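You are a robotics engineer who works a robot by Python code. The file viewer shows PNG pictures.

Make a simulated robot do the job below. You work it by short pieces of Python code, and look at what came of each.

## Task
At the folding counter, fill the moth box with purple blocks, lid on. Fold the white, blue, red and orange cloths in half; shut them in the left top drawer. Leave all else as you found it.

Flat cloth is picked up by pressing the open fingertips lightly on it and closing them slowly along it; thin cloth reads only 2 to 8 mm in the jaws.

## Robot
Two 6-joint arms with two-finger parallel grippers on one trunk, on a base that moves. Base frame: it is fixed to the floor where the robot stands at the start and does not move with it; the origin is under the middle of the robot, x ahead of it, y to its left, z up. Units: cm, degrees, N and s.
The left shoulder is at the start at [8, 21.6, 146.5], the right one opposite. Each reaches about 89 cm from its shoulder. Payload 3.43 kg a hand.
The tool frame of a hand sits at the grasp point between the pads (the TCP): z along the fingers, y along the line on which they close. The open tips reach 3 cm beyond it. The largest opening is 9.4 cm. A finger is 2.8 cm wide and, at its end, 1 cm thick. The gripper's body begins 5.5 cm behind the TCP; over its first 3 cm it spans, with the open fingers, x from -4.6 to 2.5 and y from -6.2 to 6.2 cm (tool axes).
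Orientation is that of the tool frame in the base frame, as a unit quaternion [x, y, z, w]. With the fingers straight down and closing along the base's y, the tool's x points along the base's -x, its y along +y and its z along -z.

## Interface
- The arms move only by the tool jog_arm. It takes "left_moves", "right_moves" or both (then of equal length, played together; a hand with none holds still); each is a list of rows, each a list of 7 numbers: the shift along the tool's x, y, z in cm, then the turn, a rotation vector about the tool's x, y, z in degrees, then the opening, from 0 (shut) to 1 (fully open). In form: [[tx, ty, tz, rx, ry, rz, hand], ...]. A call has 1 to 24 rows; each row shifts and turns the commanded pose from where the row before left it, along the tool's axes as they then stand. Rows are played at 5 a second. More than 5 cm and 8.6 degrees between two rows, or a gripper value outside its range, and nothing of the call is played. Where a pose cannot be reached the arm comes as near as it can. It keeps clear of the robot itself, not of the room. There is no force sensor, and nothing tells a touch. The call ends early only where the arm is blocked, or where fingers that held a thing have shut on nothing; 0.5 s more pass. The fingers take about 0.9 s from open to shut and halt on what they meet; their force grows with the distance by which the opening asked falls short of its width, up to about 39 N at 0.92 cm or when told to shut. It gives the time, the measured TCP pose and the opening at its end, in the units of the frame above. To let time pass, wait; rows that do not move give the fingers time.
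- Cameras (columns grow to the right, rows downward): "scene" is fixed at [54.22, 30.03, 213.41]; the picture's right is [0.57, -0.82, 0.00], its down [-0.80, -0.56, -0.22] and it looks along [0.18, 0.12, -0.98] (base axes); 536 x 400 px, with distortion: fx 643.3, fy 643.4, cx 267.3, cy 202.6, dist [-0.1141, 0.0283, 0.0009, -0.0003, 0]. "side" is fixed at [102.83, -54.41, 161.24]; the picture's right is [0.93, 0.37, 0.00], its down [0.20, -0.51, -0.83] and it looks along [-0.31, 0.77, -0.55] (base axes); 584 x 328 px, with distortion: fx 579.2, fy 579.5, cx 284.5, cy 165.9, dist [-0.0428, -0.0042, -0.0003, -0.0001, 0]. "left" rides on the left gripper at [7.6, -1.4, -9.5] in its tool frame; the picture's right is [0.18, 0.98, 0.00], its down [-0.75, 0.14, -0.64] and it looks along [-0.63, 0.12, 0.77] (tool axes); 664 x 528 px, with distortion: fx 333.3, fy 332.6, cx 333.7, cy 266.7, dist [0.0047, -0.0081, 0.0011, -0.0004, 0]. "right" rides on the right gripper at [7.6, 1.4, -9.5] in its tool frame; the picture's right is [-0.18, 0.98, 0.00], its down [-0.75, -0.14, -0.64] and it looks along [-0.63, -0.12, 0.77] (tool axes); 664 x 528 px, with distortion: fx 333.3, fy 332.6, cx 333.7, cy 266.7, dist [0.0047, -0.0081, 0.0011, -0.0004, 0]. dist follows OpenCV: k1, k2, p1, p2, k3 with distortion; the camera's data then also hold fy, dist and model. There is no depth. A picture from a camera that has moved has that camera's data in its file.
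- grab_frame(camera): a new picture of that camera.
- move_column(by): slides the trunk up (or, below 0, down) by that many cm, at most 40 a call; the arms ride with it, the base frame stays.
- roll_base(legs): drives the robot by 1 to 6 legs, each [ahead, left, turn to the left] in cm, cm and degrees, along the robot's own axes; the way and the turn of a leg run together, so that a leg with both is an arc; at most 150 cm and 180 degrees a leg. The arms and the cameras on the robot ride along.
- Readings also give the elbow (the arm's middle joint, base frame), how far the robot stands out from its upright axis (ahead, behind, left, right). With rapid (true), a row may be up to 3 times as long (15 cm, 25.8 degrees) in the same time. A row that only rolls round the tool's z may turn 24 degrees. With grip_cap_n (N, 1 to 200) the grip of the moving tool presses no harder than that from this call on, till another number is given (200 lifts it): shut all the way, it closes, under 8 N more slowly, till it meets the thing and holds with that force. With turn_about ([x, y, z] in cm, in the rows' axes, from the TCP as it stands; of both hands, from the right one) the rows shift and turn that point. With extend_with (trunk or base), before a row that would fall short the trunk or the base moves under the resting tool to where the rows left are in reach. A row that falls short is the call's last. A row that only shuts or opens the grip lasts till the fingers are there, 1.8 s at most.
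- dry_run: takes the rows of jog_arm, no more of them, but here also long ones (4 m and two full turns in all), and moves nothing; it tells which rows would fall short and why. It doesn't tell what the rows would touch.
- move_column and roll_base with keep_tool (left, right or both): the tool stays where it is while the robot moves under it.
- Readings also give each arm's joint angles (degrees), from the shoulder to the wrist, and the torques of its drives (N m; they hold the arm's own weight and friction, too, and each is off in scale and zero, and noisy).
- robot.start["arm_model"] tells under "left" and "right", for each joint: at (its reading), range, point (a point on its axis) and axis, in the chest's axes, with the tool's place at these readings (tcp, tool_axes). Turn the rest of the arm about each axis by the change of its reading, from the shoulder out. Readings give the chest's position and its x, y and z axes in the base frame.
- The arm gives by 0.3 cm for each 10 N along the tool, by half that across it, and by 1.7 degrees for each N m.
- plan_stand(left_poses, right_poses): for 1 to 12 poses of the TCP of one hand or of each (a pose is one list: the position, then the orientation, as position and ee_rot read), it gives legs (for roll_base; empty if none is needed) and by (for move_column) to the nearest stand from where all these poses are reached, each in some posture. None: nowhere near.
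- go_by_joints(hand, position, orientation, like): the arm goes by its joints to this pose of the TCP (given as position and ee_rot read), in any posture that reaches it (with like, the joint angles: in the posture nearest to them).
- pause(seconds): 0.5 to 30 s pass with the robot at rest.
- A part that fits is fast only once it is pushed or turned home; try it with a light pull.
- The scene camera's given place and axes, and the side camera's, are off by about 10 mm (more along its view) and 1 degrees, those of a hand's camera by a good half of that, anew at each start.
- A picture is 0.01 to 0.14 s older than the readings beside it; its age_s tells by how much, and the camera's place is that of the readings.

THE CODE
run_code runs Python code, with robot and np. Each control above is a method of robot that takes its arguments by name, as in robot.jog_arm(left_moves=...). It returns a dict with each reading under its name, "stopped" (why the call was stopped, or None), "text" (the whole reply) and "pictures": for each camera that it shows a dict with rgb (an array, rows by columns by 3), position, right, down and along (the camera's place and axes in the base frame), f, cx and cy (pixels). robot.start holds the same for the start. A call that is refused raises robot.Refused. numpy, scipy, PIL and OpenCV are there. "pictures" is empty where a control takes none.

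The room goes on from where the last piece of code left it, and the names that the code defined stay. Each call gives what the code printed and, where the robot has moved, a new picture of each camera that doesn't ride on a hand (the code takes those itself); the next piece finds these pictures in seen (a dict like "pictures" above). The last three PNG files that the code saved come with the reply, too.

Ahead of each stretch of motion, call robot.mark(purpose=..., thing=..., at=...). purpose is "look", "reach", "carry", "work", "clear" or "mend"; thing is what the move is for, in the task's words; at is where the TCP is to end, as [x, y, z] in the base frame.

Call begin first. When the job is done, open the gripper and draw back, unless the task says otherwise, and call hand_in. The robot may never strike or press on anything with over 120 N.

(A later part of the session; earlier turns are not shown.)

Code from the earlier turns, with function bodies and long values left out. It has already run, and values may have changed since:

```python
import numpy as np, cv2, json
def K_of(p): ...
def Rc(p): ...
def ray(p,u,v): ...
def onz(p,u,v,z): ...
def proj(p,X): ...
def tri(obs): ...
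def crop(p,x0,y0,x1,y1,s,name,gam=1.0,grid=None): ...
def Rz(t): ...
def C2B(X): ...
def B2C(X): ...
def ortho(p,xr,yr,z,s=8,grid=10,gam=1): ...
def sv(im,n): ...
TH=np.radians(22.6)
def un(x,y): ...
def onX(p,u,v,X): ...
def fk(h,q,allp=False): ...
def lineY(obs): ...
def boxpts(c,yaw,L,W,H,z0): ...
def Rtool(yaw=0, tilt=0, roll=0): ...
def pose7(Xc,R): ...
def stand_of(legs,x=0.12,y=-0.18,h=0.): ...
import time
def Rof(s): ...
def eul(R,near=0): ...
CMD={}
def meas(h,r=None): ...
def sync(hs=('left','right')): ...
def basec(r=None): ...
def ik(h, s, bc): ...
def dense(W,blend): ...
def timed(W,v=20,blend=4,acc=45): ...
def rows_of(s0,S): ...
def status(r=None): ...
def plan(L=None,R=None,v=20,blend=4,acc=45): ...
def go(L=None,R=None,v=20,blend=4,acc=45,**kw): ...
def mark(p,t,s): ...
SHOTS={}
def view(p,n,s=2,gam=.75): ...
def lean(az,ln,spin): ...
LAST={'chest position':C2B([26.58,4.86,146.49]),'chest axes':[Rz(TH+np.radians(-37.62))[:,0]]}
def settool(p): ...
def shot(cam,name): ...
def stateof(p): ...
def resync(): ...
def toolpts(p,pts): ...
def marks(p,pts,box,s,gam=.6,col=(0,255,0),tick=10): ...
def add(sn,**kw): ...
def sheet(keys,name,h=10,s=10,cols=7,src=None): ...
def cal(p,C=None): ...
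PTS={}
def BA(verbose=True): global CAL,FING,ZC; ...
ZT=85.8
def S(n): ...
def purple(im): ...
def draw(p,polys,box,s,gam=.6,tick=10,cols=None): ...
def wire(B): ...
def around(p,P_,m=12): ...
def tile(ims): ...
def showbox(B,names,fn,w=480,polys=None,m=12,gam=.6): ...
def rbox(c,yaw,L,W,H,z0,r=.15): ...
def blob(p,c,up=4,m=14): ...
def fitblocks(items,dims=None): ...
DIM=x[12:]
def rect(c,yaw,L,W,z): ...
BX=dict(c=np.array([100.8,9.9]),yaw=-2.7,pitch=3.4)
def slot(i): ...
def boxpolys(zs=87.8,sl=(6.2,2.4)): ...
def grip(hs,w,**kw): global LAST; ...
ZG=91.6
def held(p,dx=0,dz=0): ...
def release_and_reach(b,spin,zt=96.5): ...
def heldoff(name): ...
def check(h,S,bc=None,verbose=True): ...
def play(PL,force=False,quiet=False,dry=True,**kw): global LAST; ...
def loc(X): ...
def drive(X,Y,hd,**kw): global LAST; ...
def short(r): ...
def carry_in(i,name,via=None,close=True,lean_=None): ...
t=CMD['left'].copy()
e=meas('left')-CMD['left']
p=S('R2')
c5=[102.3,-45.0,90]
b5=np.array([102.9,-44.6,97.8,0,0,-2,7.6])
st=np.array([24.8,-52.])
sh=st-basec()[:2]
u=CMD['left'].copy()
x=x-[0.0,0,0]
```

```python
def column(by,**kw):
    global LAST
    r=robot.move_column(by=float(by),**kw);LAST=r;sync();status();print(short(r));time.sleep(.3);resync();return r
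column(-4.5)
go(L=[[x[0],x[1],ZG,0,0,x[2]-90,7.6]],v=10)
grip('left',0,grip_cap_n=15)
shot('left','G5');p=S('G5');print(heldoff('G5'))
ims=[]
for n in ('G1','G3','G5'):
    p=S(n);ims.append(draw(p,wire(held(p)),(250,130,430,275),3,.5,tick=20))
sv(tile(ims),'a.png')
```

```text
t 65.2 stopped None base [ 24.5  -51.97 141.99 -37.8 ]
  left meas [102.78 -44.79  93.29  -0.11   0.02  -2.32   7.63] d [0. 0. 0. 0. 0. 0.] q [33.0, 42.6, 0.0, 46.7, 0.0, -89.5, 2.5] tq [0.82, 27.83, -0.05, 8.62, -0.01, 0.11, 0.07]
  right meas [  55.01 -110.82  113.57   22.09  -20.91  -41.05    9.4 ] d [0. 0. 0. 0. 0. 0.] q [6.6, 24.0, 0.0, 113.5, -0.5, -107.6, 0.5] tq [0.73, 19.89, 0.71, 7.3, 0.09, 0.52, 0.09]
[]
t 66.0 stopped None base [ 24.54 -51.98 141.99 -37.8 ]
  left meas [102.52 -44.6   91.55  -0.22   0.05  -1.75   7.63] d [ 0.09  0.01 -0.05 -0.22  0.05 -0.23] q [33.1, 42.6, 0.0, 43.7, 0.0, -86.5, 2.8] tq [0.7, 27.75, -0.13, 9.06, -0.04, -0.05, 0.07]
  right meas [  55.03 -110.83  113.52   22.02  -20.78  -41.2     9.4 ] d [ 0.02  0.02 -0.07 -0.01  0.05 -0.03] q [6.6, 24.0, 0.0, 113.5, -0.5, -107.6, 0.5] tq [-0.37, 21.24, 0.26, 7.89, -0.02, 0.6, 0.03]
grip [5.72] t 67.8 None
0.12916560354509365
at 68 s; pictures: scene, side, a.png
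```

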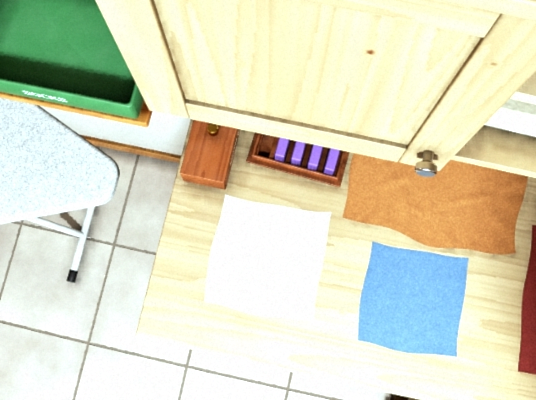

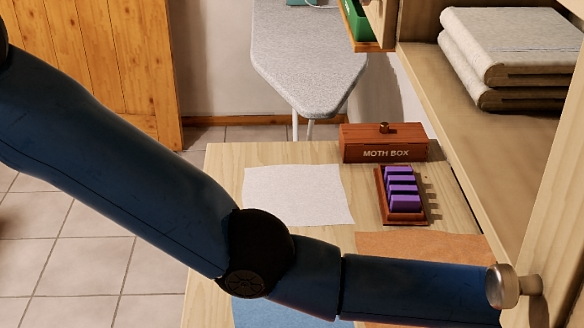

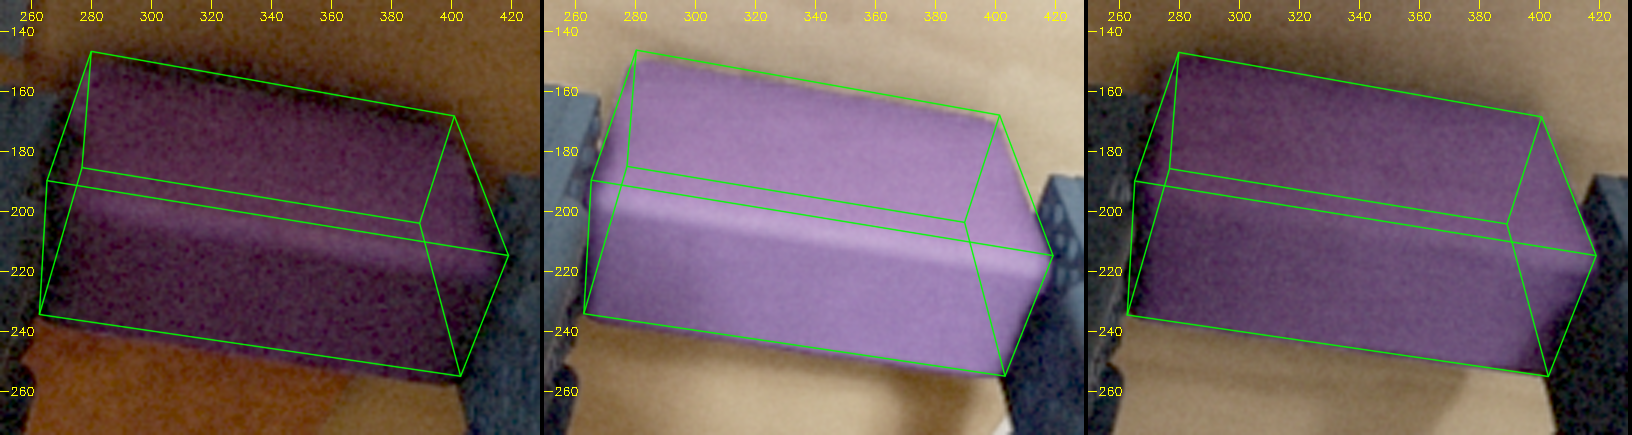

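```python
c=slot(4);t=np.array([c[0]+.05,c[1]+.07,92.15,0,0,-90+BX['yaw'],0])
st=np.array([25.8,2.]);sh=st-basec()[:2]
mark('carry','purple block',t)
u=CMD['left'].copy();u[2]=98.2
go(L=[u,np.r_[t[:2]-sh,98.2,t[3:]]],v=23,blend=3)
drive(st[0],st[1],basec()[3])
go(L=[np.r_[t[:2],97,t[3:]],np.r_[t[:2],94.3,t[3:]]],v=10,blend=1)
shot('left','G5h');p=S('G5h')
p=dict(p,rgb=cv2.GaussianBlur(p['rgb'],(0,0),1))
sv(draw(p,boxpolys(87.4,(6.05,2.3))[5:]+wire(held(p)),(230,0,460,290),4,.4,tick=20,cols=[(0,255,0)]*2+[(0,255,255)]*6),'a.png')
```

```text
t 71.3 stopped None base [ 24.55 -52.   141.98 -37.8 ]
  left meas [ 99.91 -37.41  98.18   0.22  -0.13 -92.08   5.72] d [ 0.1  -0.01 -0.02  0.22 -0.13  0.22] q [40.4, 35.6, 0.0, 68.3, 0.1, -103.7, -94.6] tq [0.45, 24.96, -0.11, 9.25, -0.12, -0.1, 0.14]
  right meas [  55.05 -110.86  113.5    22.02  -20.78  -41.2     9.4 ] d [ 0.03 -0.   -0.09 -0.01  0.05 -0.03] q [6.6, 24.0, 0.0, 113.5, -0.5, -107.5, 0.5] tq [0.0, 20.68, -0.39, 8.14, 0.0, 0.51, -0.01]
t 75.5 stopped None base [ 25.67   1.95 141.98 -37.68]
  left meas [100.97  16.73  98.16   0.1    0.06 -91.92   5.72] d [0. 0. 0. 0. 0. 0.] q [40.3, 35.6, 0.0, 68.3, 0.1, -103.7, -94.6] tq [0.74, 25.97, 0.05, 9.19, -0.17, -0.02, 0.08]
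  right meas [ 56.28 -56.84 113.43  22.03 -20.74 -41.07   9.4 ] d [0. 0. 0. 0. 0. 0.] q [6.7, 24.0, 0.0, 113.4, -0.5, -107.5, 0.5] tq [0.58, 21.07, 0.35, 7.71, 0.02, 0.49, -0.02]
[64.0, 35.0, 65.0, 37.0] []
settle [array([ 0.05, -0.12,  0.  ]), array([ 0.01, -0.02,  0.03])]
t 76.6 stopped None base [ 25.65   2.11 141.98 -37.67]
  left meas [100.99  16.87  94.29   0.06  -0.1  -92.4    5.72] d [-0.07  0.26 -0.01  0.06 -0.1  -0.1 ] q [40.4, 35.2, 0.0, 62.1, 0.1, -97.1, -95.1] tq [1.0, 25.29, -0.04, 8.87, -0.08, 0.12, 0.08]
  right meas [ 56.27 -56.72 113.49  22.03 -20.74 -41.07   9.4 ] d [-0.02  0.14  0.03  0.   -0.03  0.02] q [6.7, 24.0, 0.0, 113.4, -0.5, -107.5, 0.5] tq [0.08, 20.93, 0.22, 7.47, 0.02, 0.52, -0.03]
at 77 s; pictures: scene, side, a.png
```

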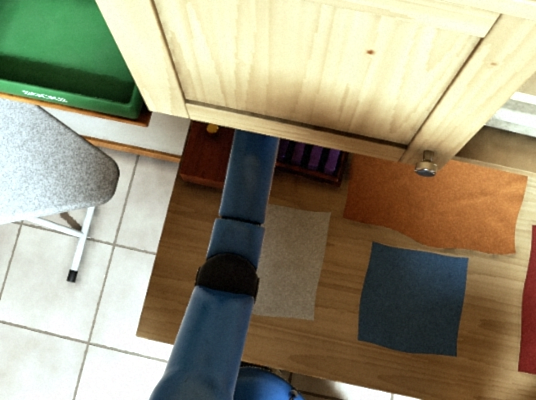

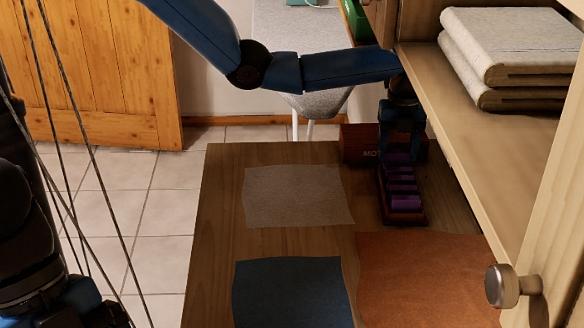

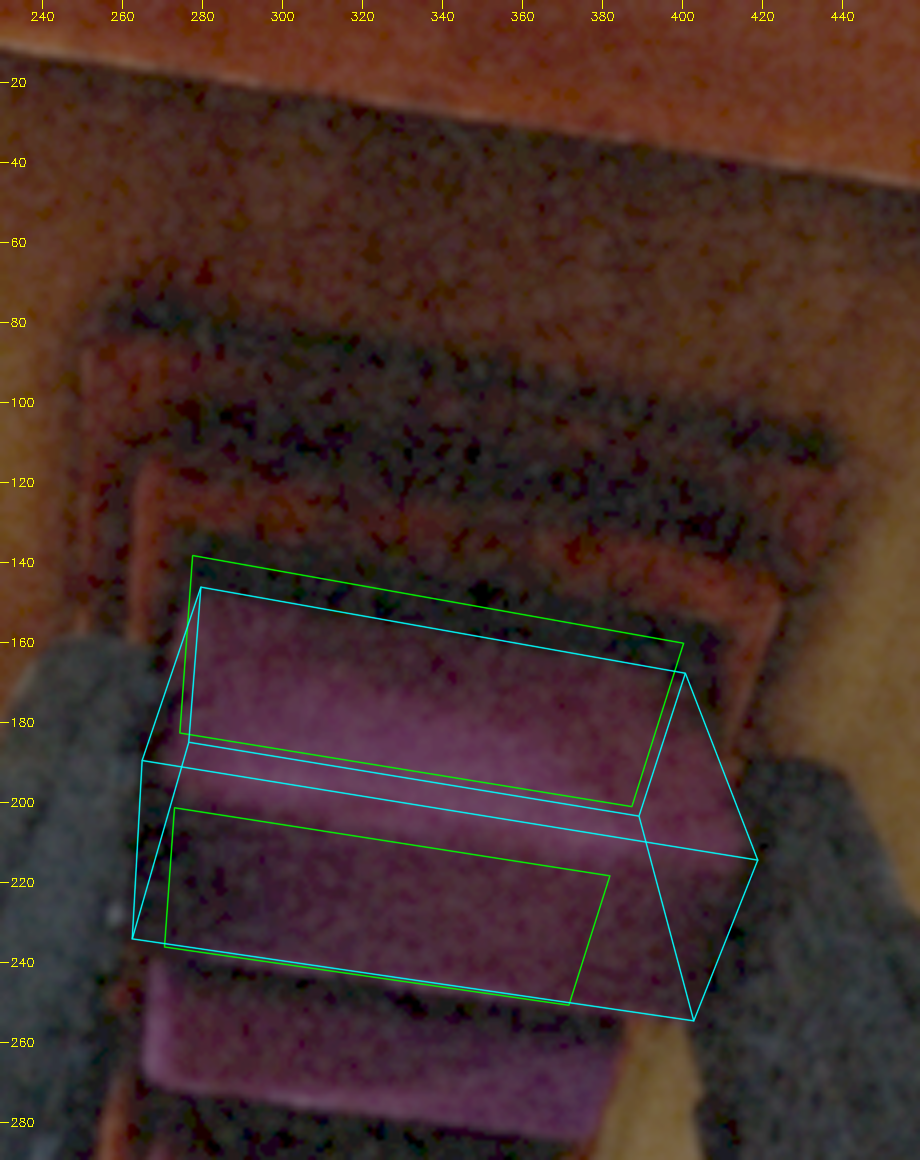

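```python
t=CMD['left'].copy();t[0]+=.05;t[1]-=.22
go(L=[np.r_[t[:2],93.8,t[3:]],np.r_[t[:2],92.8,t[3:]]],v=3,blend=.2)
e=meas('left')-CMD['left']
if abs(e[2])<.12:
    go(L=[np.r_[t[:2],92.15,t[3:]]],v=3)
sc,sd=S('sc5'),S('sd5')
LID=dict(c=[99.85,27.1],yaw=0.,L=19.9,W=9.0,H=5.8)
def lidpolys(): return wire(boxpts(LID['c'],LID['yaw'],LID['L'],LID['W'],LID['H'],ZT))+[circ(LID['c'],.95,ZT+LID['H']),circ(LID['c'],.95,93.6)]
def circ(c,r,z): a=np.linspace(0,2*np.pi,25);return C2B(np.c_[c[0]+r*np.cos(a),c[1]+r*np.sin(a),np.full(25,z)])
B=boxpts(LID['c'],0,20,9,8,ZT)
showbox(B,['sd5','sc5'],'a.png',900,polys=lidpolys(),m=5,gam=.9)
showbox(B,['L1','L2'],'b.png',800,polys=lidpolys(),m=15,gam=.45)
```

```text
t 78.4 stopped None base [ 25.65   2.11 141.98 -37.67]
  left meas [100.99  16.54  92.77   0.06  -0.1  -92.4    5.72] d [-0.11  0.16 -0.03  0.06 -0.1  -0.1 ] q [40.0, 35.2, 0.0, 59.3, 0.1, -94.4, -94.7] tq [0.66, 26.45, -0.09, 9.15, -0.07, -0.13, 0.06]
  right meas [ 56.26 -56.72 113.49  22.03 -20.74 -41.07   9.4 ] d [-0.03  0.14  0.03  0.   -0.03  0.02] q [6.7, 24.0, 0.0, 113.4, -0.5, -107.5, 0.5] tq [0.5, 21.09, 0.65, 8.09, 0.03, 0.5, -0.01]
t 79.1 stopped None base [ 25.67   2.12 141.98 -37.67]
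  left meas [101.04  16.52  92.17   0.06  -0.1  -92.4    5.72] d [-0.07  0.14  0.02  0.06 -0.1  -0.1 ] q [40.0, 35.4, 0.0, 57.9, 0.1, -93.2, -94.7] tq [0.64, 25.87, -0.13, 9.26, -0.1, 0.02, 0.08]
  right meas [ 56.28 -56.71 113.49  22.03 -20.74 -41.07   9.4 ] d [-0.01  0.15  0.03  0.   -0.03  0.02] q [6.7, 24.0, 0.0, 113.4, -0.5, -107.5, 0.5] tq [0.87, 21.18, 1.09, 7.98, -0.01, 0.51, 0.04]
at 79 s; pictures: scene, side, a.png, b.png
```

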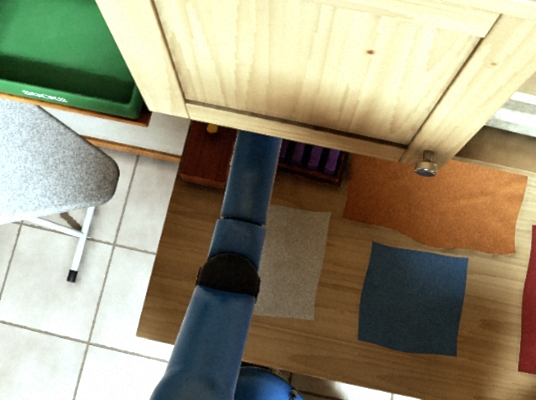

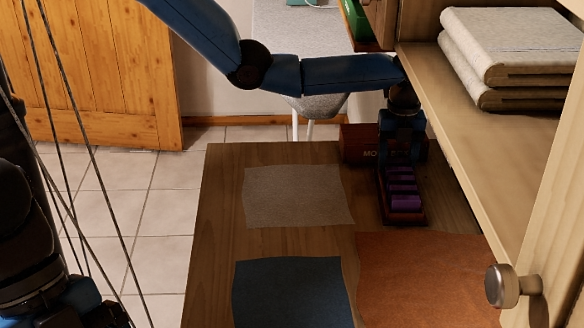

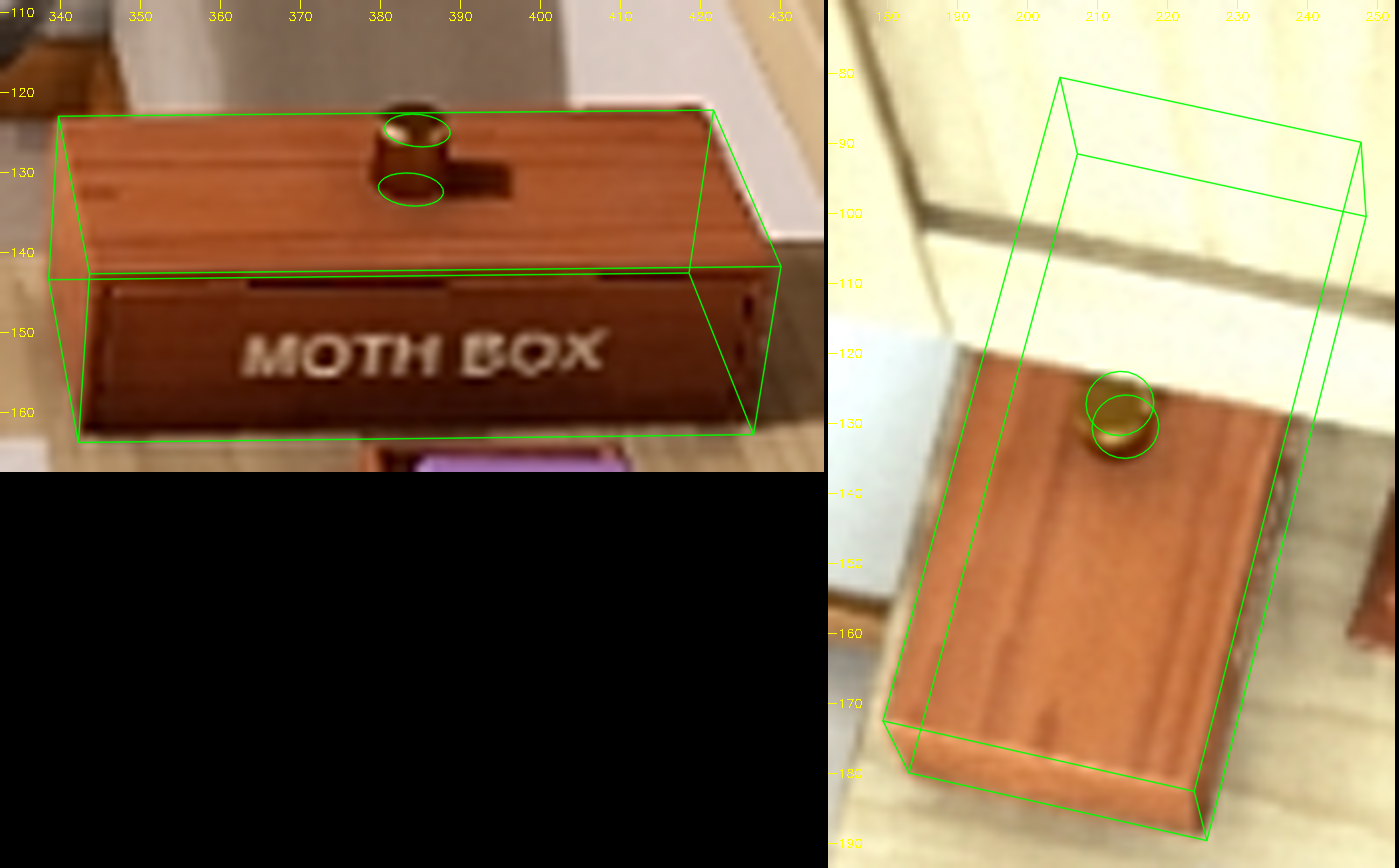

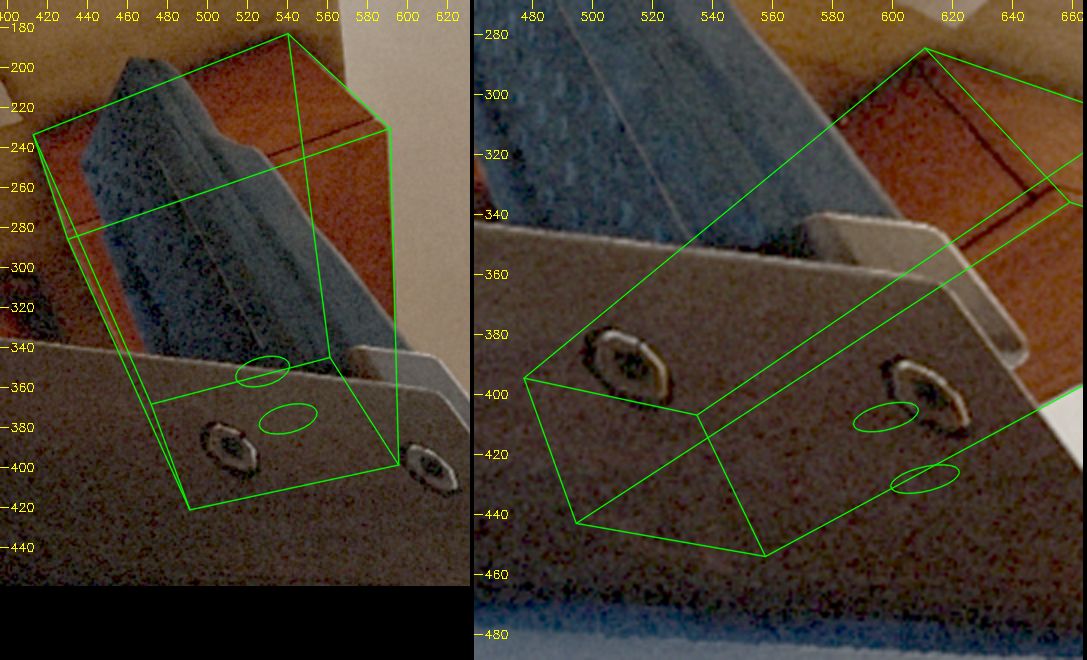

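```python
mark('clear','purple block',CMD['left']+[0,0,5,0,0,0,0])
grip('left',7.4)
LID.update(c=[99.68,27.25],yaw=.3,L=19.6,W=8.8)
s=np.array([99.75,27.1,94.9,0,0,.3,5.5])
mark('reach','moth box lid',s)
u=CMD['left'].copy();u[2]=98.8
go(L=[u,np.r_[s[:2],98.8,0,0,.3,6],s],v=[22,23,10],blend=[0,3,1.5,0])
shot('left','K1');p=S('K1')
sv(draw(p,wire(boxpts(LID['c']+np.array([3.5,0]),LID['yaw'],12.6,LID['W'],LID['H'],ZT))[1:2]+[circ(LID['c'],1.05,91.6),circ(LID['c'],1.05,93.8)],(130,0,560,360),3,.45,tick=20),'a.png')
sv(marks(cal(shot('side','t')),[],(330,100,440,235),8,.55),'b.png')
```

```text
grip [7.42] t 80.1 None
t 83.9 stopped None base [ 25.66   2.12 141.98 -37.67]
  left meas [99.62 27.3  94.9   0.07 -0.25  0.24  5.62] d [-0.13  0.2   0.    0.07 -0.25 -0.06] q [51.2, 35.4, 0.0, 62.7, 0.3, -98.1, -13.2] tq [0.74, 25.15, -0.08, 9.5, -0.07, -0.1, 0.03]
  right meas [ 56.27 -56.71 113.5   22.03 -20.74 -41.07   9.4 ] d [-0.02  0.15  0.04  0.   -0.03  0.02] q [6.7, 24.0, 0.0, 113.4, -0.5, -107.5, 0.5] tq [0.02, 21.03, 0.18, 8.29, 0.09, 0.48, 0.05]
at 84 s; pictures: scene, side, a.png, b.png
```

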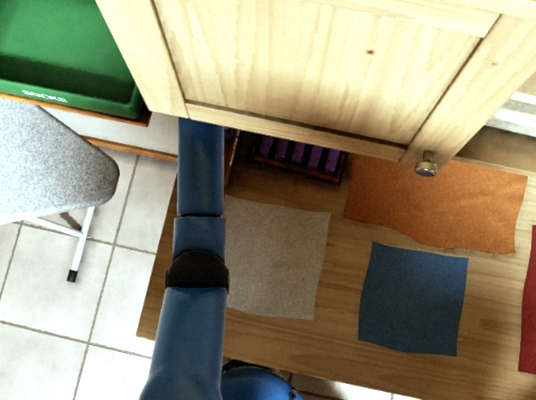

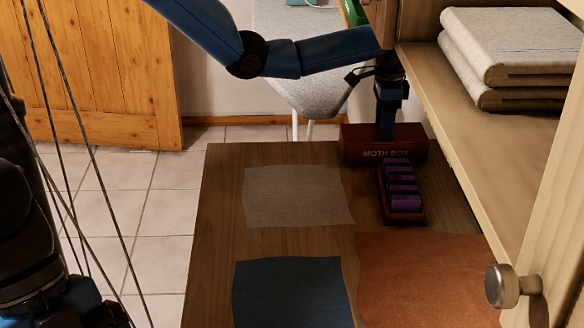

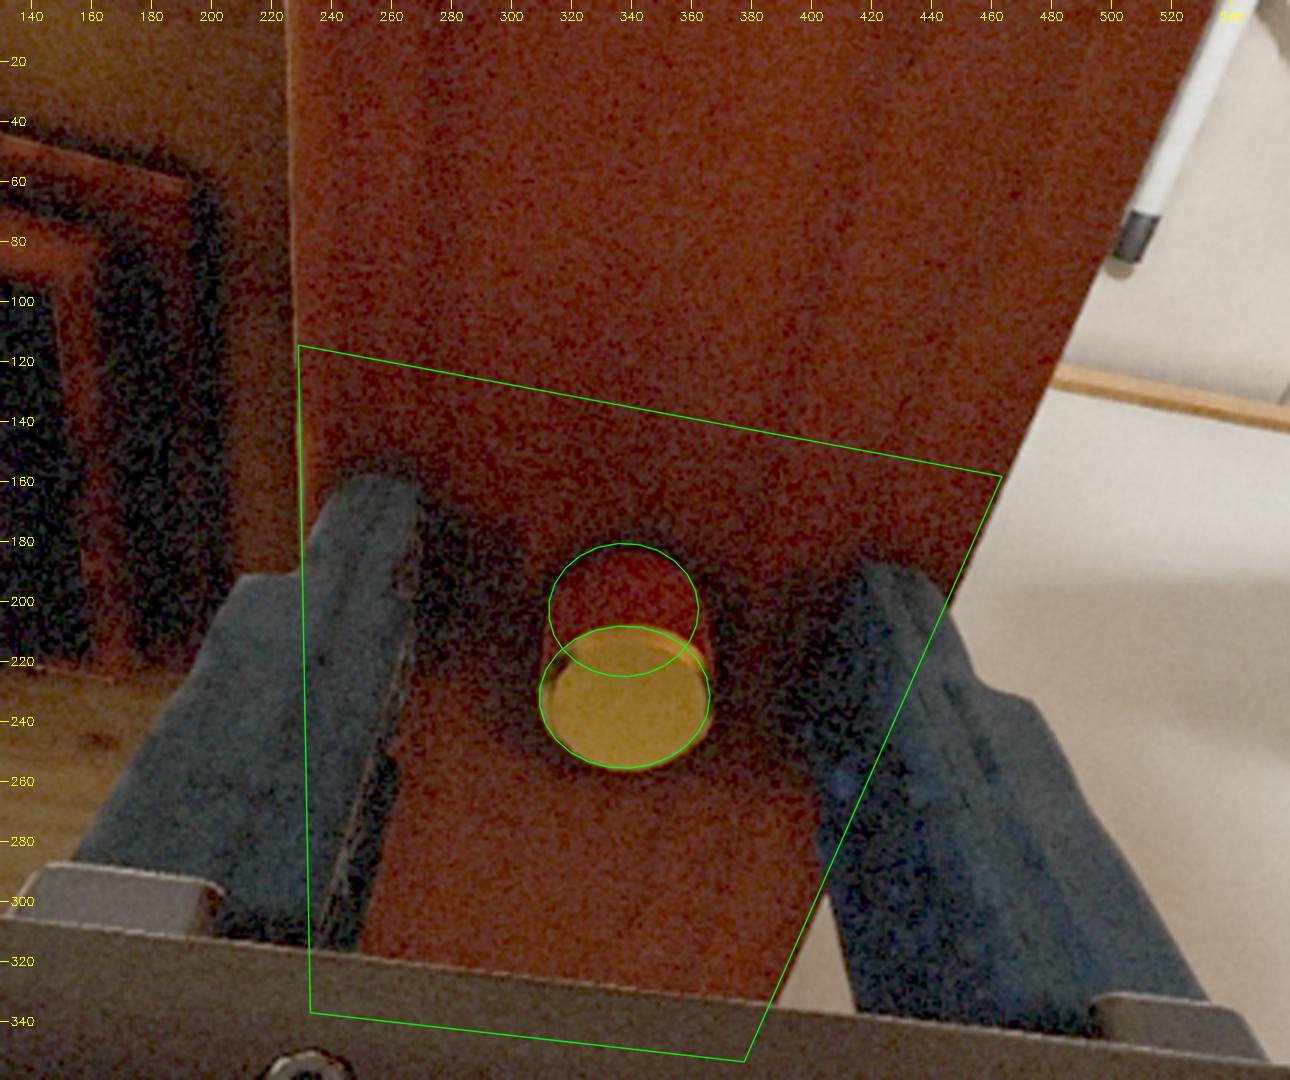

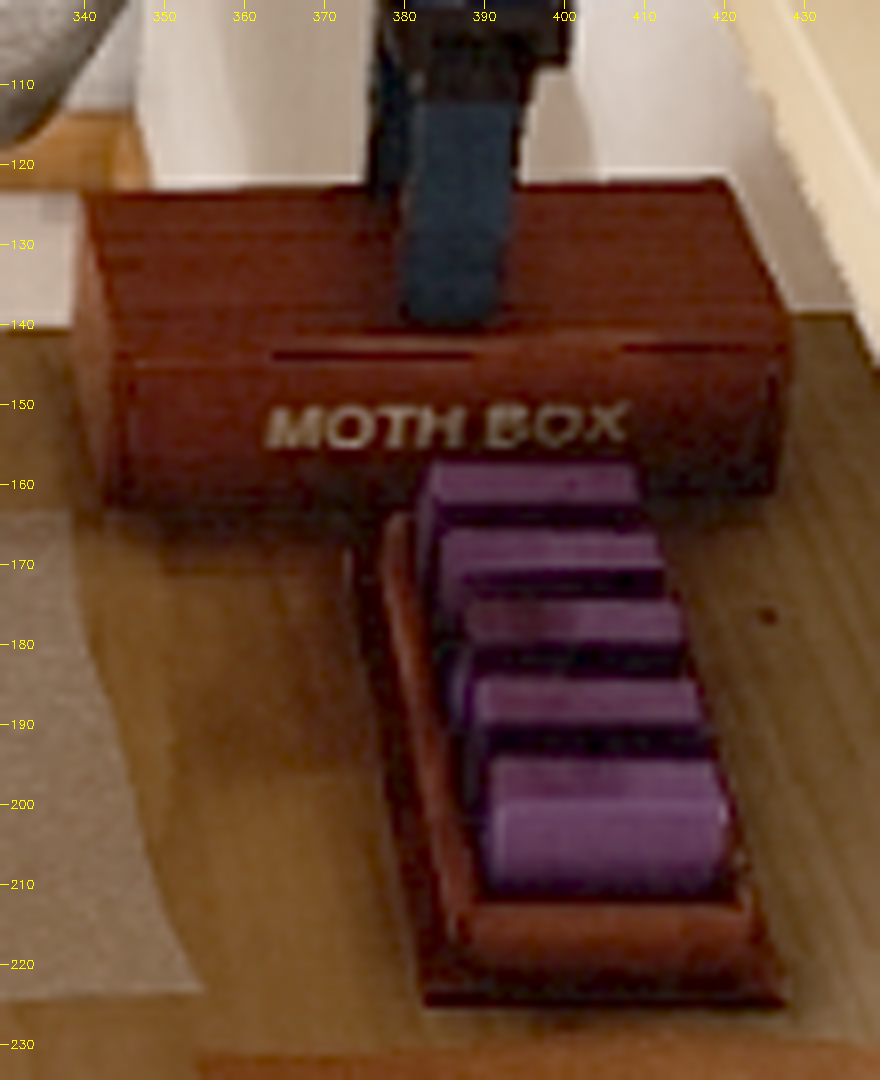

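```python
grip('left',0,grip_cap_n=30)
shot('left','K2')
def lidedges(name):
    p=S(name);st=stateof(p);im=cv2.GaussianBlur(p['rgb'],(0,0),1.).astype(float);out=[]
    for sgn in (1,-1):
        pts=[]
        for v in range(5,150,5):
            ref=proj(p,C2B([np.r_[st[:2]+Rz(np.radians(st[5]))[:2,:2]@[a,sgn*4.4],st[2]-3.3] for a in (-7,-1)]));u0=np.interp(v,ref[:,1],ref[:,0]) if ref[0,1]<=v<=ref[1,1] else ref[0,0]+(v-ref[0,1])*(ref[1,0]-ref[0,0])/(ref[1,1]-ref[0,1])
            us=np.arange(int(u0)-12,int(u0)+13);g=np.linalg.norm(np.gradient(im[v,us],axis=0),axis=1);u=us[np.argmax(g)]
            X=B2C(onz(p,u,v,st[2]-3.3));pts.append(Rz(np.radians(st[5]))[:2,:2].T@(X[:2]-st[:2]))
        pts=np.array(pts);k=np.polyfit(pts[:,0],pts[:,1],1);out.append((round(np.degrees(k[0]),2),round(k[1],2),round(np.std(pts[:,1]-np.polyval(k,pts[:,0])),3)))
    return out
print(lidedges('K1'),lidedges('K2'))
t=np.array([BX['c'][0]+.1,BX['c'][1]-.1,98.3,0,0,-90+BX['yaw'],0])
mark('carry','moth box lid',np.r_[t[:2],95.3])
u=CMD['left'].copy();u[2]=101
go(L=[u,np.r_[t[:2],101,t[3:]]],v=[12,18],blend=1.2)
shot('left','K3');print(lidedges('K3'))
p=S('K3');st_=stateof(p)
B=boxpts(st_[:2],st_[5],LID['L'],LID['W'],LID['H'],st_[2]-9.1)
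sv(draw(cal(shot('side','sdK3')),wire(B)+boxpolys()[:2],(355,120,450,235),9,.5,cols=[(0,255,255)]*6+[(0,255,0)]*2),'b.png')
view(p,'a.png',1.5,.5)
```

```text
grip [2.12] t 85.7 None
[(np.float64(-0.94), np.float64(4.38), np.float64(0.087)), (np.float64(0.61), np.float64(-4.5), np.float64(0.01))] [(np.float64(-1.77), np.float64(4.28), np.float64(0.069)), (np.float64(0.55), np.float64(-4.51), np.float64(0.009))]
t 90.0 stopped None base [ 25.66   2.12 141.98 -37.67]
  left meas [100.79   9.81 101.01  -0.17  -0.38 -92.24   2.09] d [-0.04  0.17  0.01 -0.17 -0.38  0.06] q [33.2, 36.5, 0.0, 71.9, 0.4, -108.4, -87.6] tq [0.56, 26.92, -0.09, 8.89, -0.03, 0.03, 0.13]
  right meas [ 56.27 -56.71 113.5   22.03 -20.74 -41.07   9.4 ] d [-0.02  0.15  0.04  0.   -0.03  0.02] q [6.7, 24.0, 0.0, 113.4, -0.5, -107.5, 0.5] tq [-0.4, 21.2, 0.28, 7.77, 0.04, 0.45, 0.0]
[(np.float64(-0.1), np.float64(4.37), np.float64(0.074)), (np.float64(0.12), np.float64(-4.45), np.float64(0.026))]
at 90 s; pictures: scene, side, b.png, a.png
```

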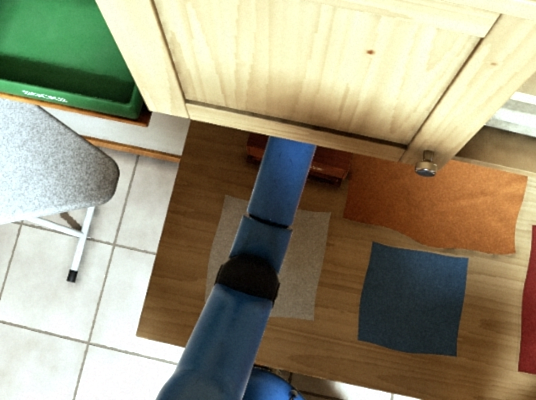

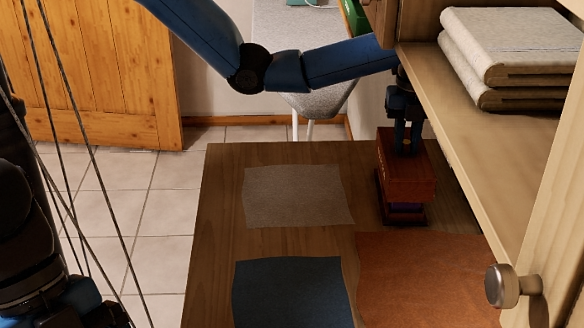

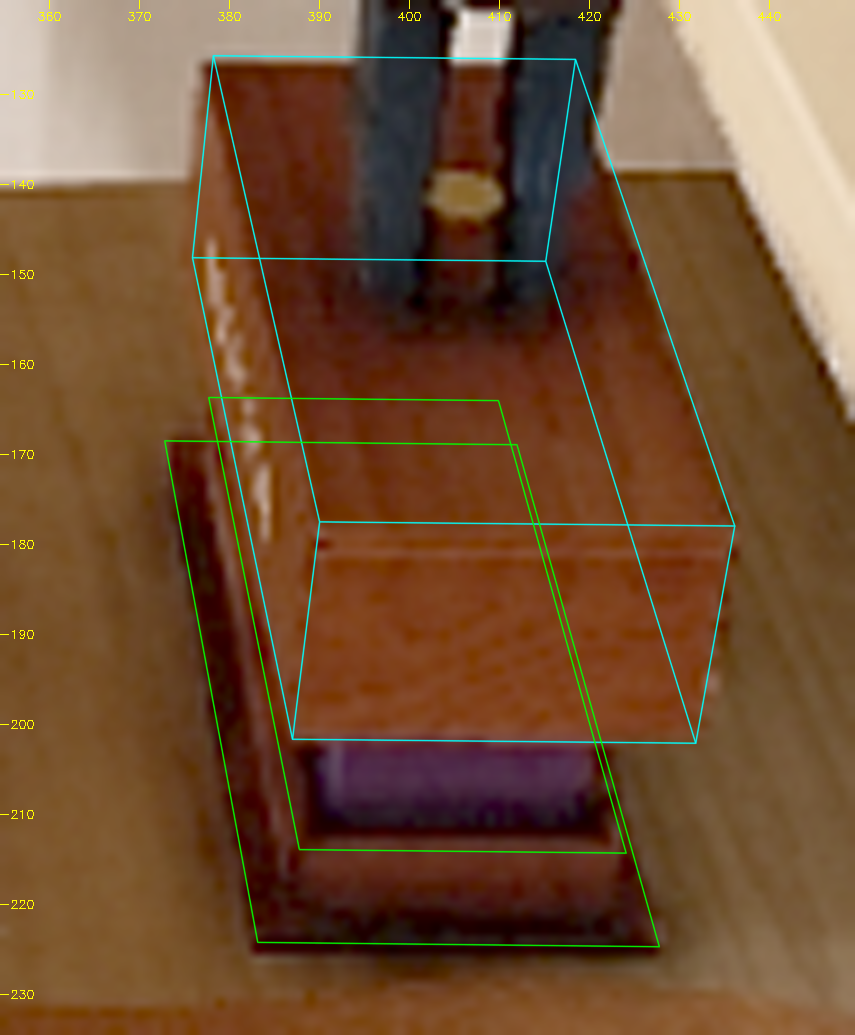

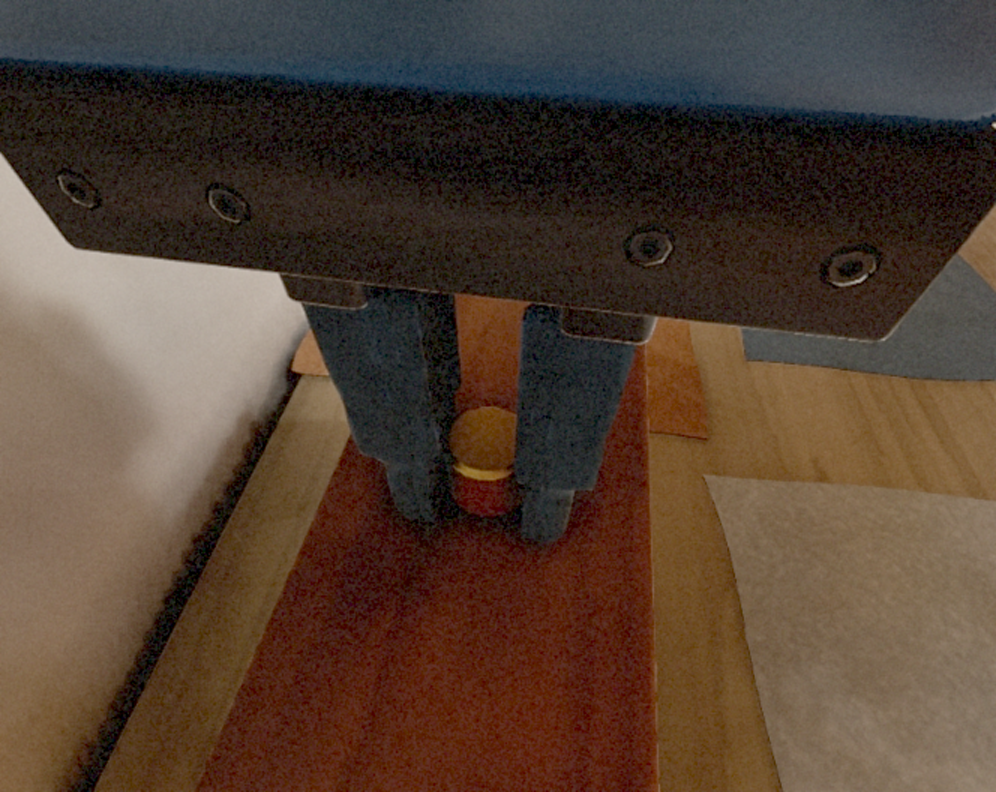

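```python
t=CMD['left'].copy();t[0]-=.04
go(L=[np.r_[t[:2],98,t[3:]],np.r_[t[:2],96.8,t[3:]]],v=[7,3],blend=0)
e=meas('left')-CMD['left']
if abs(e[2])<.12:
    go(L=[np.r_[t[:2],95.25,t[3:]]],v=3)
shot('left','K4');p=S('K4');st_=stateof(p)
B=boxpts(st_[:2],st_[5],LID['L'],LID['W'],LID['H'],st_[2]-9.1)
sd_=cal(shot('side','sdK4'))
sv(tile([draw(sd_,wire(B)+boxpolys()[:1],(355,130,450,235),8,.5,cols=[(0,255,255)]*6+[(0,255,0)]*2),marks(sd_,[],(355,130,450,235),8,.5)]),'b.png')
```

```text
t 91.2 stopped None base [ 25.67   2.12 141.98 -37.66]
  left meas [100.71   9.81  96.78  -0.07  -0.32 -92.24   2.09] d [-0.08  0.17 -0.02 -0.07 -0.32  0.06] q [33.2, 35.2, 0.0, 66.5, 0.3, -101.8, -87.6] tq [0.71, 26.05, -0.12, 9.85, 0.08, 0.0, 0.13]
  right meas [ 56.28 -56.71 113.49  22.03 -20.74 -41.07   9.4 ] d [-0.01  0.15  0.03  0.   -0.03  0.02] q [6.7, 24.0, 0.0, 113.4, -0.5, -107.5, 0.5] tq [-0.35, 20.87, 0.44, 7.52, 0.03, 0.57, 0.06]
t 92.2 stopped None base [ 25.58   2.17 141.99 -37.66]
  left meas [100.73   9.88  95.5    0.05  -0.51 -92.08   2.09] d [-0.06  0.24  0.25  0.05 -0.51  0.22] q [33.3, 35.1, 0.0, 64.2, 0.5, -99.3, -87.6] tq [-0.07, 22.51, -0.15, 7.18, 0.24, -0.32, 0.08]
  right meas [ 56.22 -56.66 113.54  22.15 -20.82 -41.05   9.4 ] d [-0.07  0.2   0.08  0.12 -0.11  0.04] q [6.7, 24.0, 0.0, 113.4, -0.5, -107.5, 0.5] tq [0.28, 20.31, -0.14, 8.39, 0.04, 0.55, 0.12]
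at 92 s; pictures: scene, side, b.png
```

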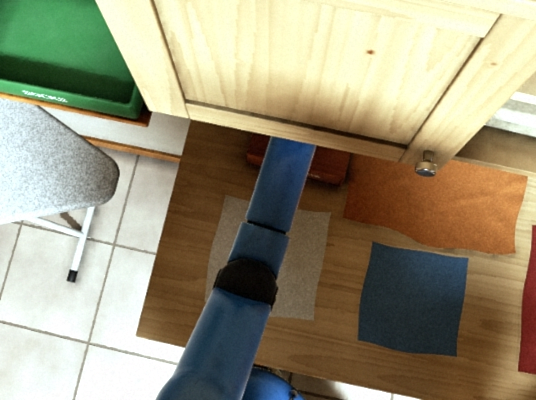

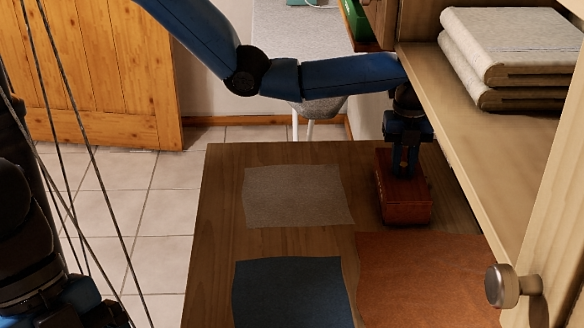

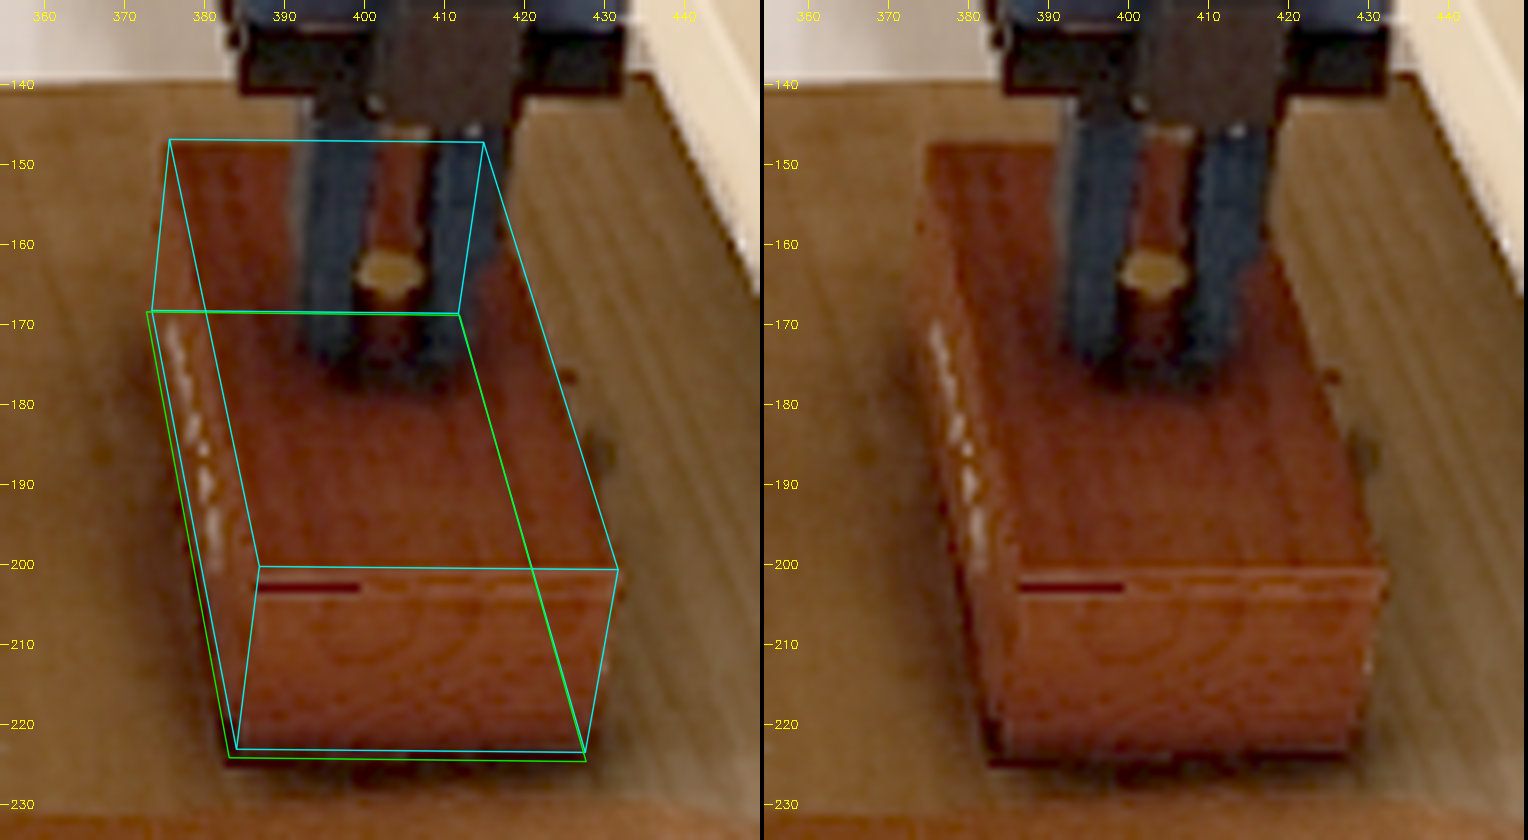

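```python
t=CMD['left'].copy()
mark('work','moth box lid',np.r_[t[:2],95.3])
go(L=[np.r_[t[:2],94.3,t[3:]]],v=3)
shot('left','K5');sd_=cal(shot('side','sdK5'))
sv(tile([marks(S('sdK4'),[],(365,140,440,235),9,.5),marks(sd_,[],(365,140,440,235),9,.5)]),'b.png')
print(lidedges('K4'),lidedges('K5'))
```

```text
t 92.8 stopped None base [ 25.26   2.13 142.02 -37.66]
  left meas [100.73   9.88  95.49   0.31  -0.48 -92.08   2.12] d [-0.06  0.24  1.19  0.31 -0.48  0.22] q [33.3, 35.4, 0.0, 63.4, 0.5, -98.6, -87.7] tq [-0.17, 10.83, 0.06, 0.88, 0.29, 0.32, 0.07]
  right meas [ 55.96 -56.69 113.57  22.15 -20.82 -41.05   9.4 ] d [-0.33  0.17  0.11  0.12 -0.11  0.04] q [6.7, 24.0, 0.0, 113.4, -0.5, -107.4, 0.5] tq [0.07, 19.95, -0.16, 8.06, 0.12, 0.53, 0.0]
[(np.float64(0.9), np.float64(4.56), np.float64(0.138)), (np.float64(0.6), np.float64(-4.49), np.float64(0.036))] [(np.float64(-0.04), np.float64(4.42), np.float64(0.062)), (np.float64(0.21), np.float64(-4.51), np.float64(0.011))]
at 93 s; pictures: scene, side, b.png
```

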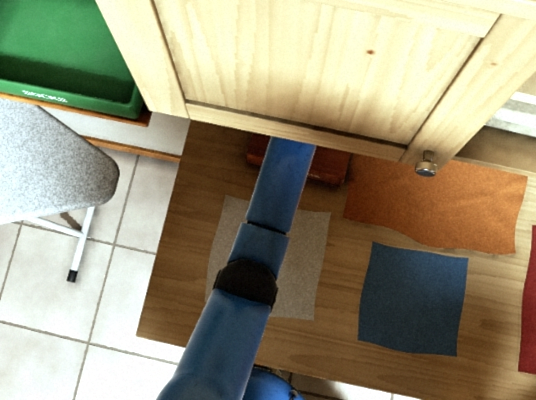

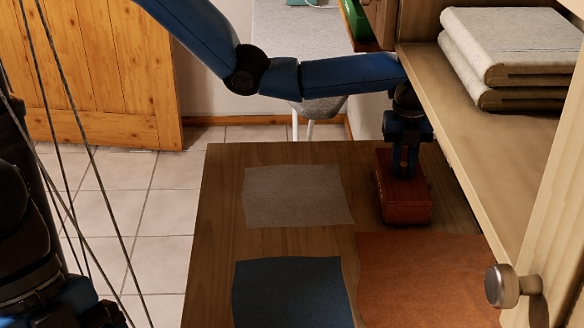

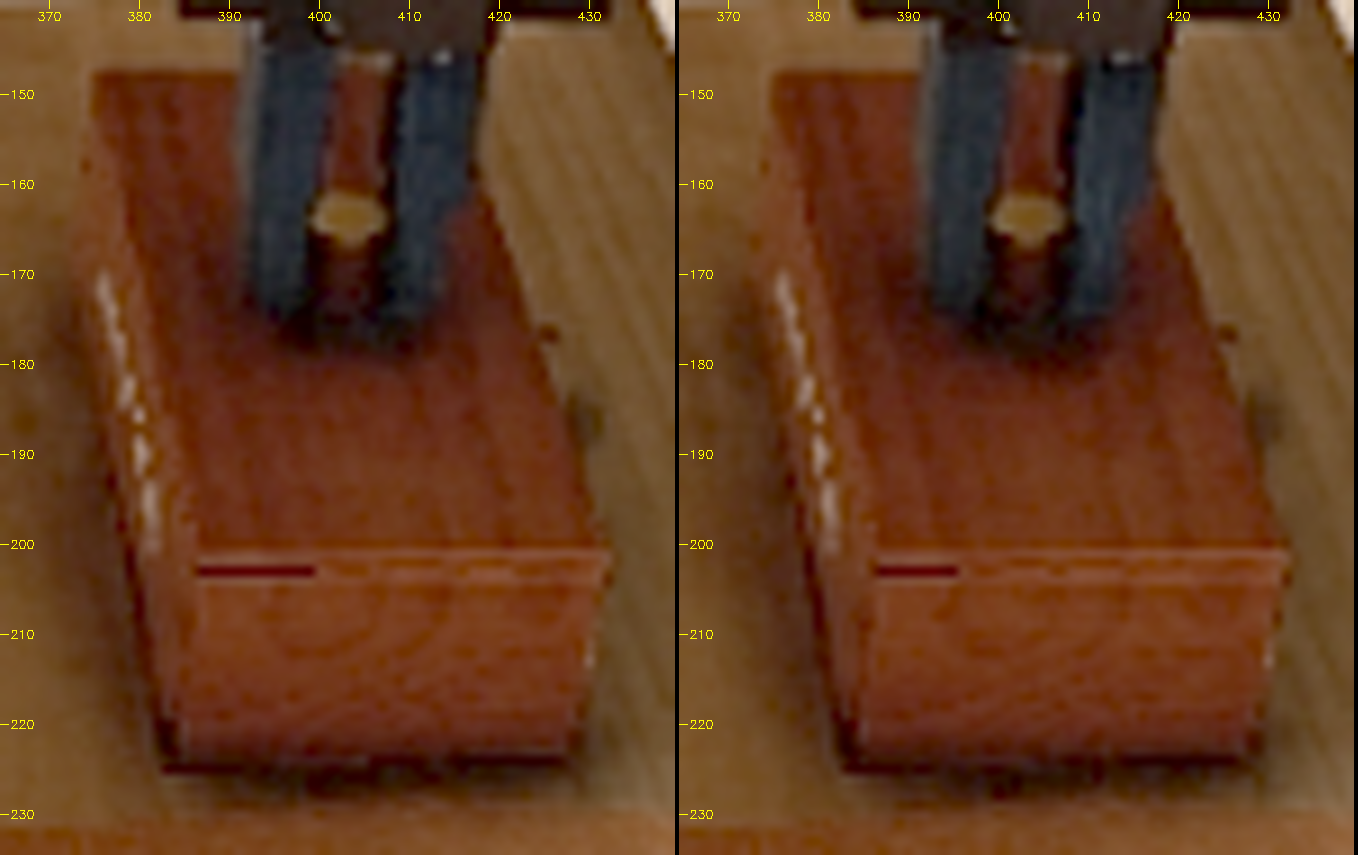

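```python
t=CMD['left'].copy()
mark('clear','moth box lid',np.r_[t[:2],99])
go(L=[np.r_[t[:2],95.5,t[3:6],4.5]],v=6,grip_cap_n=200)
def tip2tcp(s):
    s=np.array(s,float).copy();s[:3]-=3*(Rz(TH).T@Rof(s))[:,2];return s
def tcp2tip(s):
    s=np.array(s,float).copy();s[:3]+=3*(Rz(TH).T@Rof(s))[:,2];return s
def rebase(s,frm,to):
    # the same pose relative to the chest, with the chest at 'to' rather than 'frm'
    Rr=Rz(np.radians(to[3]-frm[3]));p=Rr@(np.array(s[:3])-frm[:3])+to[:3]
    return np.r_[p,eul(Rr@Rof(s),s[5]+to[3]-frm[3]),s[6]]
def vdry(bv,L=None,R=None):
    bv=np.array(bv,float);b=basec();args={}
    for h,W in (('left',L),('right',R)):
        if W is None: continue
        check(h,W,bv);args[h+'_moves']=rows_of(CMD[h],[rebase(s,bv,b) for s in W])
    print('   ',robot.dry_run(**args)['text'][:700])
def pair(c,yaw,sep,z,tilt=0,g=0,spins=(-90,90)):
    # fingertips of both hands on a line through c, across the direction yaw; tilt about that line
    out=[]
    for sg,sp in zip((1,-1),spins):
        p=np.array(c[:2],float)+Rz(np.radians(yaw))[:2,1]*sg*sep/2
        out.append(tip2tcp(np.r_[p,z,lean(yaw,tilt,yaw+sp),g]))
    return out
def seq(lst): return [a for a,b in lst],[b for a,b in lst]
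wC=B2C(np.mean([PTS['w'+k] for k in ('FL','FR','BL','BR')],0));bC=B2C(np.mean([PTS['b'+k] for k in ('FL','FR','BL','BR')],0));print(wC,bC)
for bv in ([22,-3,142,0],[19,-3,140,0]):
    print(bv)
    vdry(bv,*seq([pair(wC,3.3,15,92),pair(wC,3.3,15,85.8),pair(wC,3.3,15,96.5,10),pair([65.5,11],0,15,87,40),pair([61,11],0,15,93,40)]))
    vdry(bv,*seq([pair(bC,3,13.5,92),pair(bC,3,13.5,85.8),pair(bC,3,13.5,95.5,10),pair([65.5,-19],0,13.5,87,40),pair([61,-19],0,13.5,93,40)]))
sv(ortho(S('scene0'),(60,95),(-35,28),ZC,24,grid=5),'a.png')
```

```text
t 94.2 stopped None base [ 25.65   2.11 141.98 -37.68]
  left meas [100.68   9.75  95.53   0.16  -0.03 -92.08   4.5 ] d [-0.11  0.11  0.03  0.16 -0.03  0.22] q [33.0, 34.8, 0.0, 64.9, 0.0, -99.5, -87.4] tq [0.9, 24.79, -0.09, 8.87, -0.12, 0.07, 0.03]
  right meas [ 56.25 -56.72 113.51  22.03 -20.74 -41.07   9.4 ] d [-0.04  0.14  0.05  0.   -0.03  0.02] q [6.7, 24.0, 0.0, 113.4, -0.5, -107.5, 0.5] tq [0.14, 20.49, -0.15, 8.34, 0.06, 0.56, 0.03]
[78.62 11.02 85.95] [ 76.96 -18.96  85.93]
[22, -3, 142, 0]
left n 5 min [  -0.  -32.    0.   76.   -1. -107.  -90.   35.  107.] max [ -0.  22.   0. 132.   0. -52. -87.  58. 110.] ok []
right n 5 min [ -60.   -5.    0.   47.  -34. -100.  -64.   45.  106.] max [-30.  38.   0. 111.   0. -72. -32.  65. 116.] ok []
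    right hand would fall short: row 5 (row 5: the arm would meet the robot's body; short by 0.8 cm and 0.0 degrees; no clear posture reaches the last pose from here; it does with the base 0.0 cm ahead and 10.0 to the left; it does with the tool turned by [4.0, 14.0, 0.0] degrees about the base axes; with extend_with the robot looks for a place from which the rows are in reach)
left n 5 min [ -63.   -1.    0.   50.  -35. -100.  -54.   47.  106.] max [-33.  36.   0. 107.   0. -73. -30.  65. 115.] ok []
right n 5 min [   1.  -32.    0.   78.   -0. -108.  -95.   35.  107.] max [  4.  20.   0. 132.   3. -52. -94.  58. 109.] ok []
    left hand would fall short: row 5 (row 5: the arm would meet the robot's body; short by 7.3 cm and 0.0 degrees; no clear posture reaches the last pose from here; it does with the base -10.0 cm ahead and 0.0 to the left; it does with the tool turned by [4.0, 14.0, 0.0] degrees about the base axes; with extend_with the robot looks for a place from which the rows are in reach)
[19, -3, 140, 0]
left n 5 min [  -0.  -26.    0.   71.   -1. -108.  -90.   35.  105.] max [ -0.  27.   0. 132.   0. -57. -87.  60. 109.] ok []
right n 5 min [ -56.   -2.    0.   38.  -32. -100.  -65.   45.  104.] max [-28.  45.   0. 111.   0. -73. -37.  67. 117.] ok []
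    every row is in reach
left n 5 min [ -58.    2.    0.   43.  -33. -100.  -55.   46.  104.] max [-32.  42.   0. 107.   0. -74. -35.  66. 116.] ok []
right n 5 min [   1.  -26.    0.   73.   -0. -108.  -94.   35.  105.] max [  4.  26.   0. 132.   3. -57. -93.  59. 109.] ok []
    left hand would fall short: row 5 (row 5: the arm would meet the robot's body; short by 2.2 cm and 0.0 degrees; the last pose is in reach with the trunk moved by 5.0 cm; with extend_with the robot looks for a place from which the rows are in reach)
at 94 s; pictures: scene, side, a.png
```

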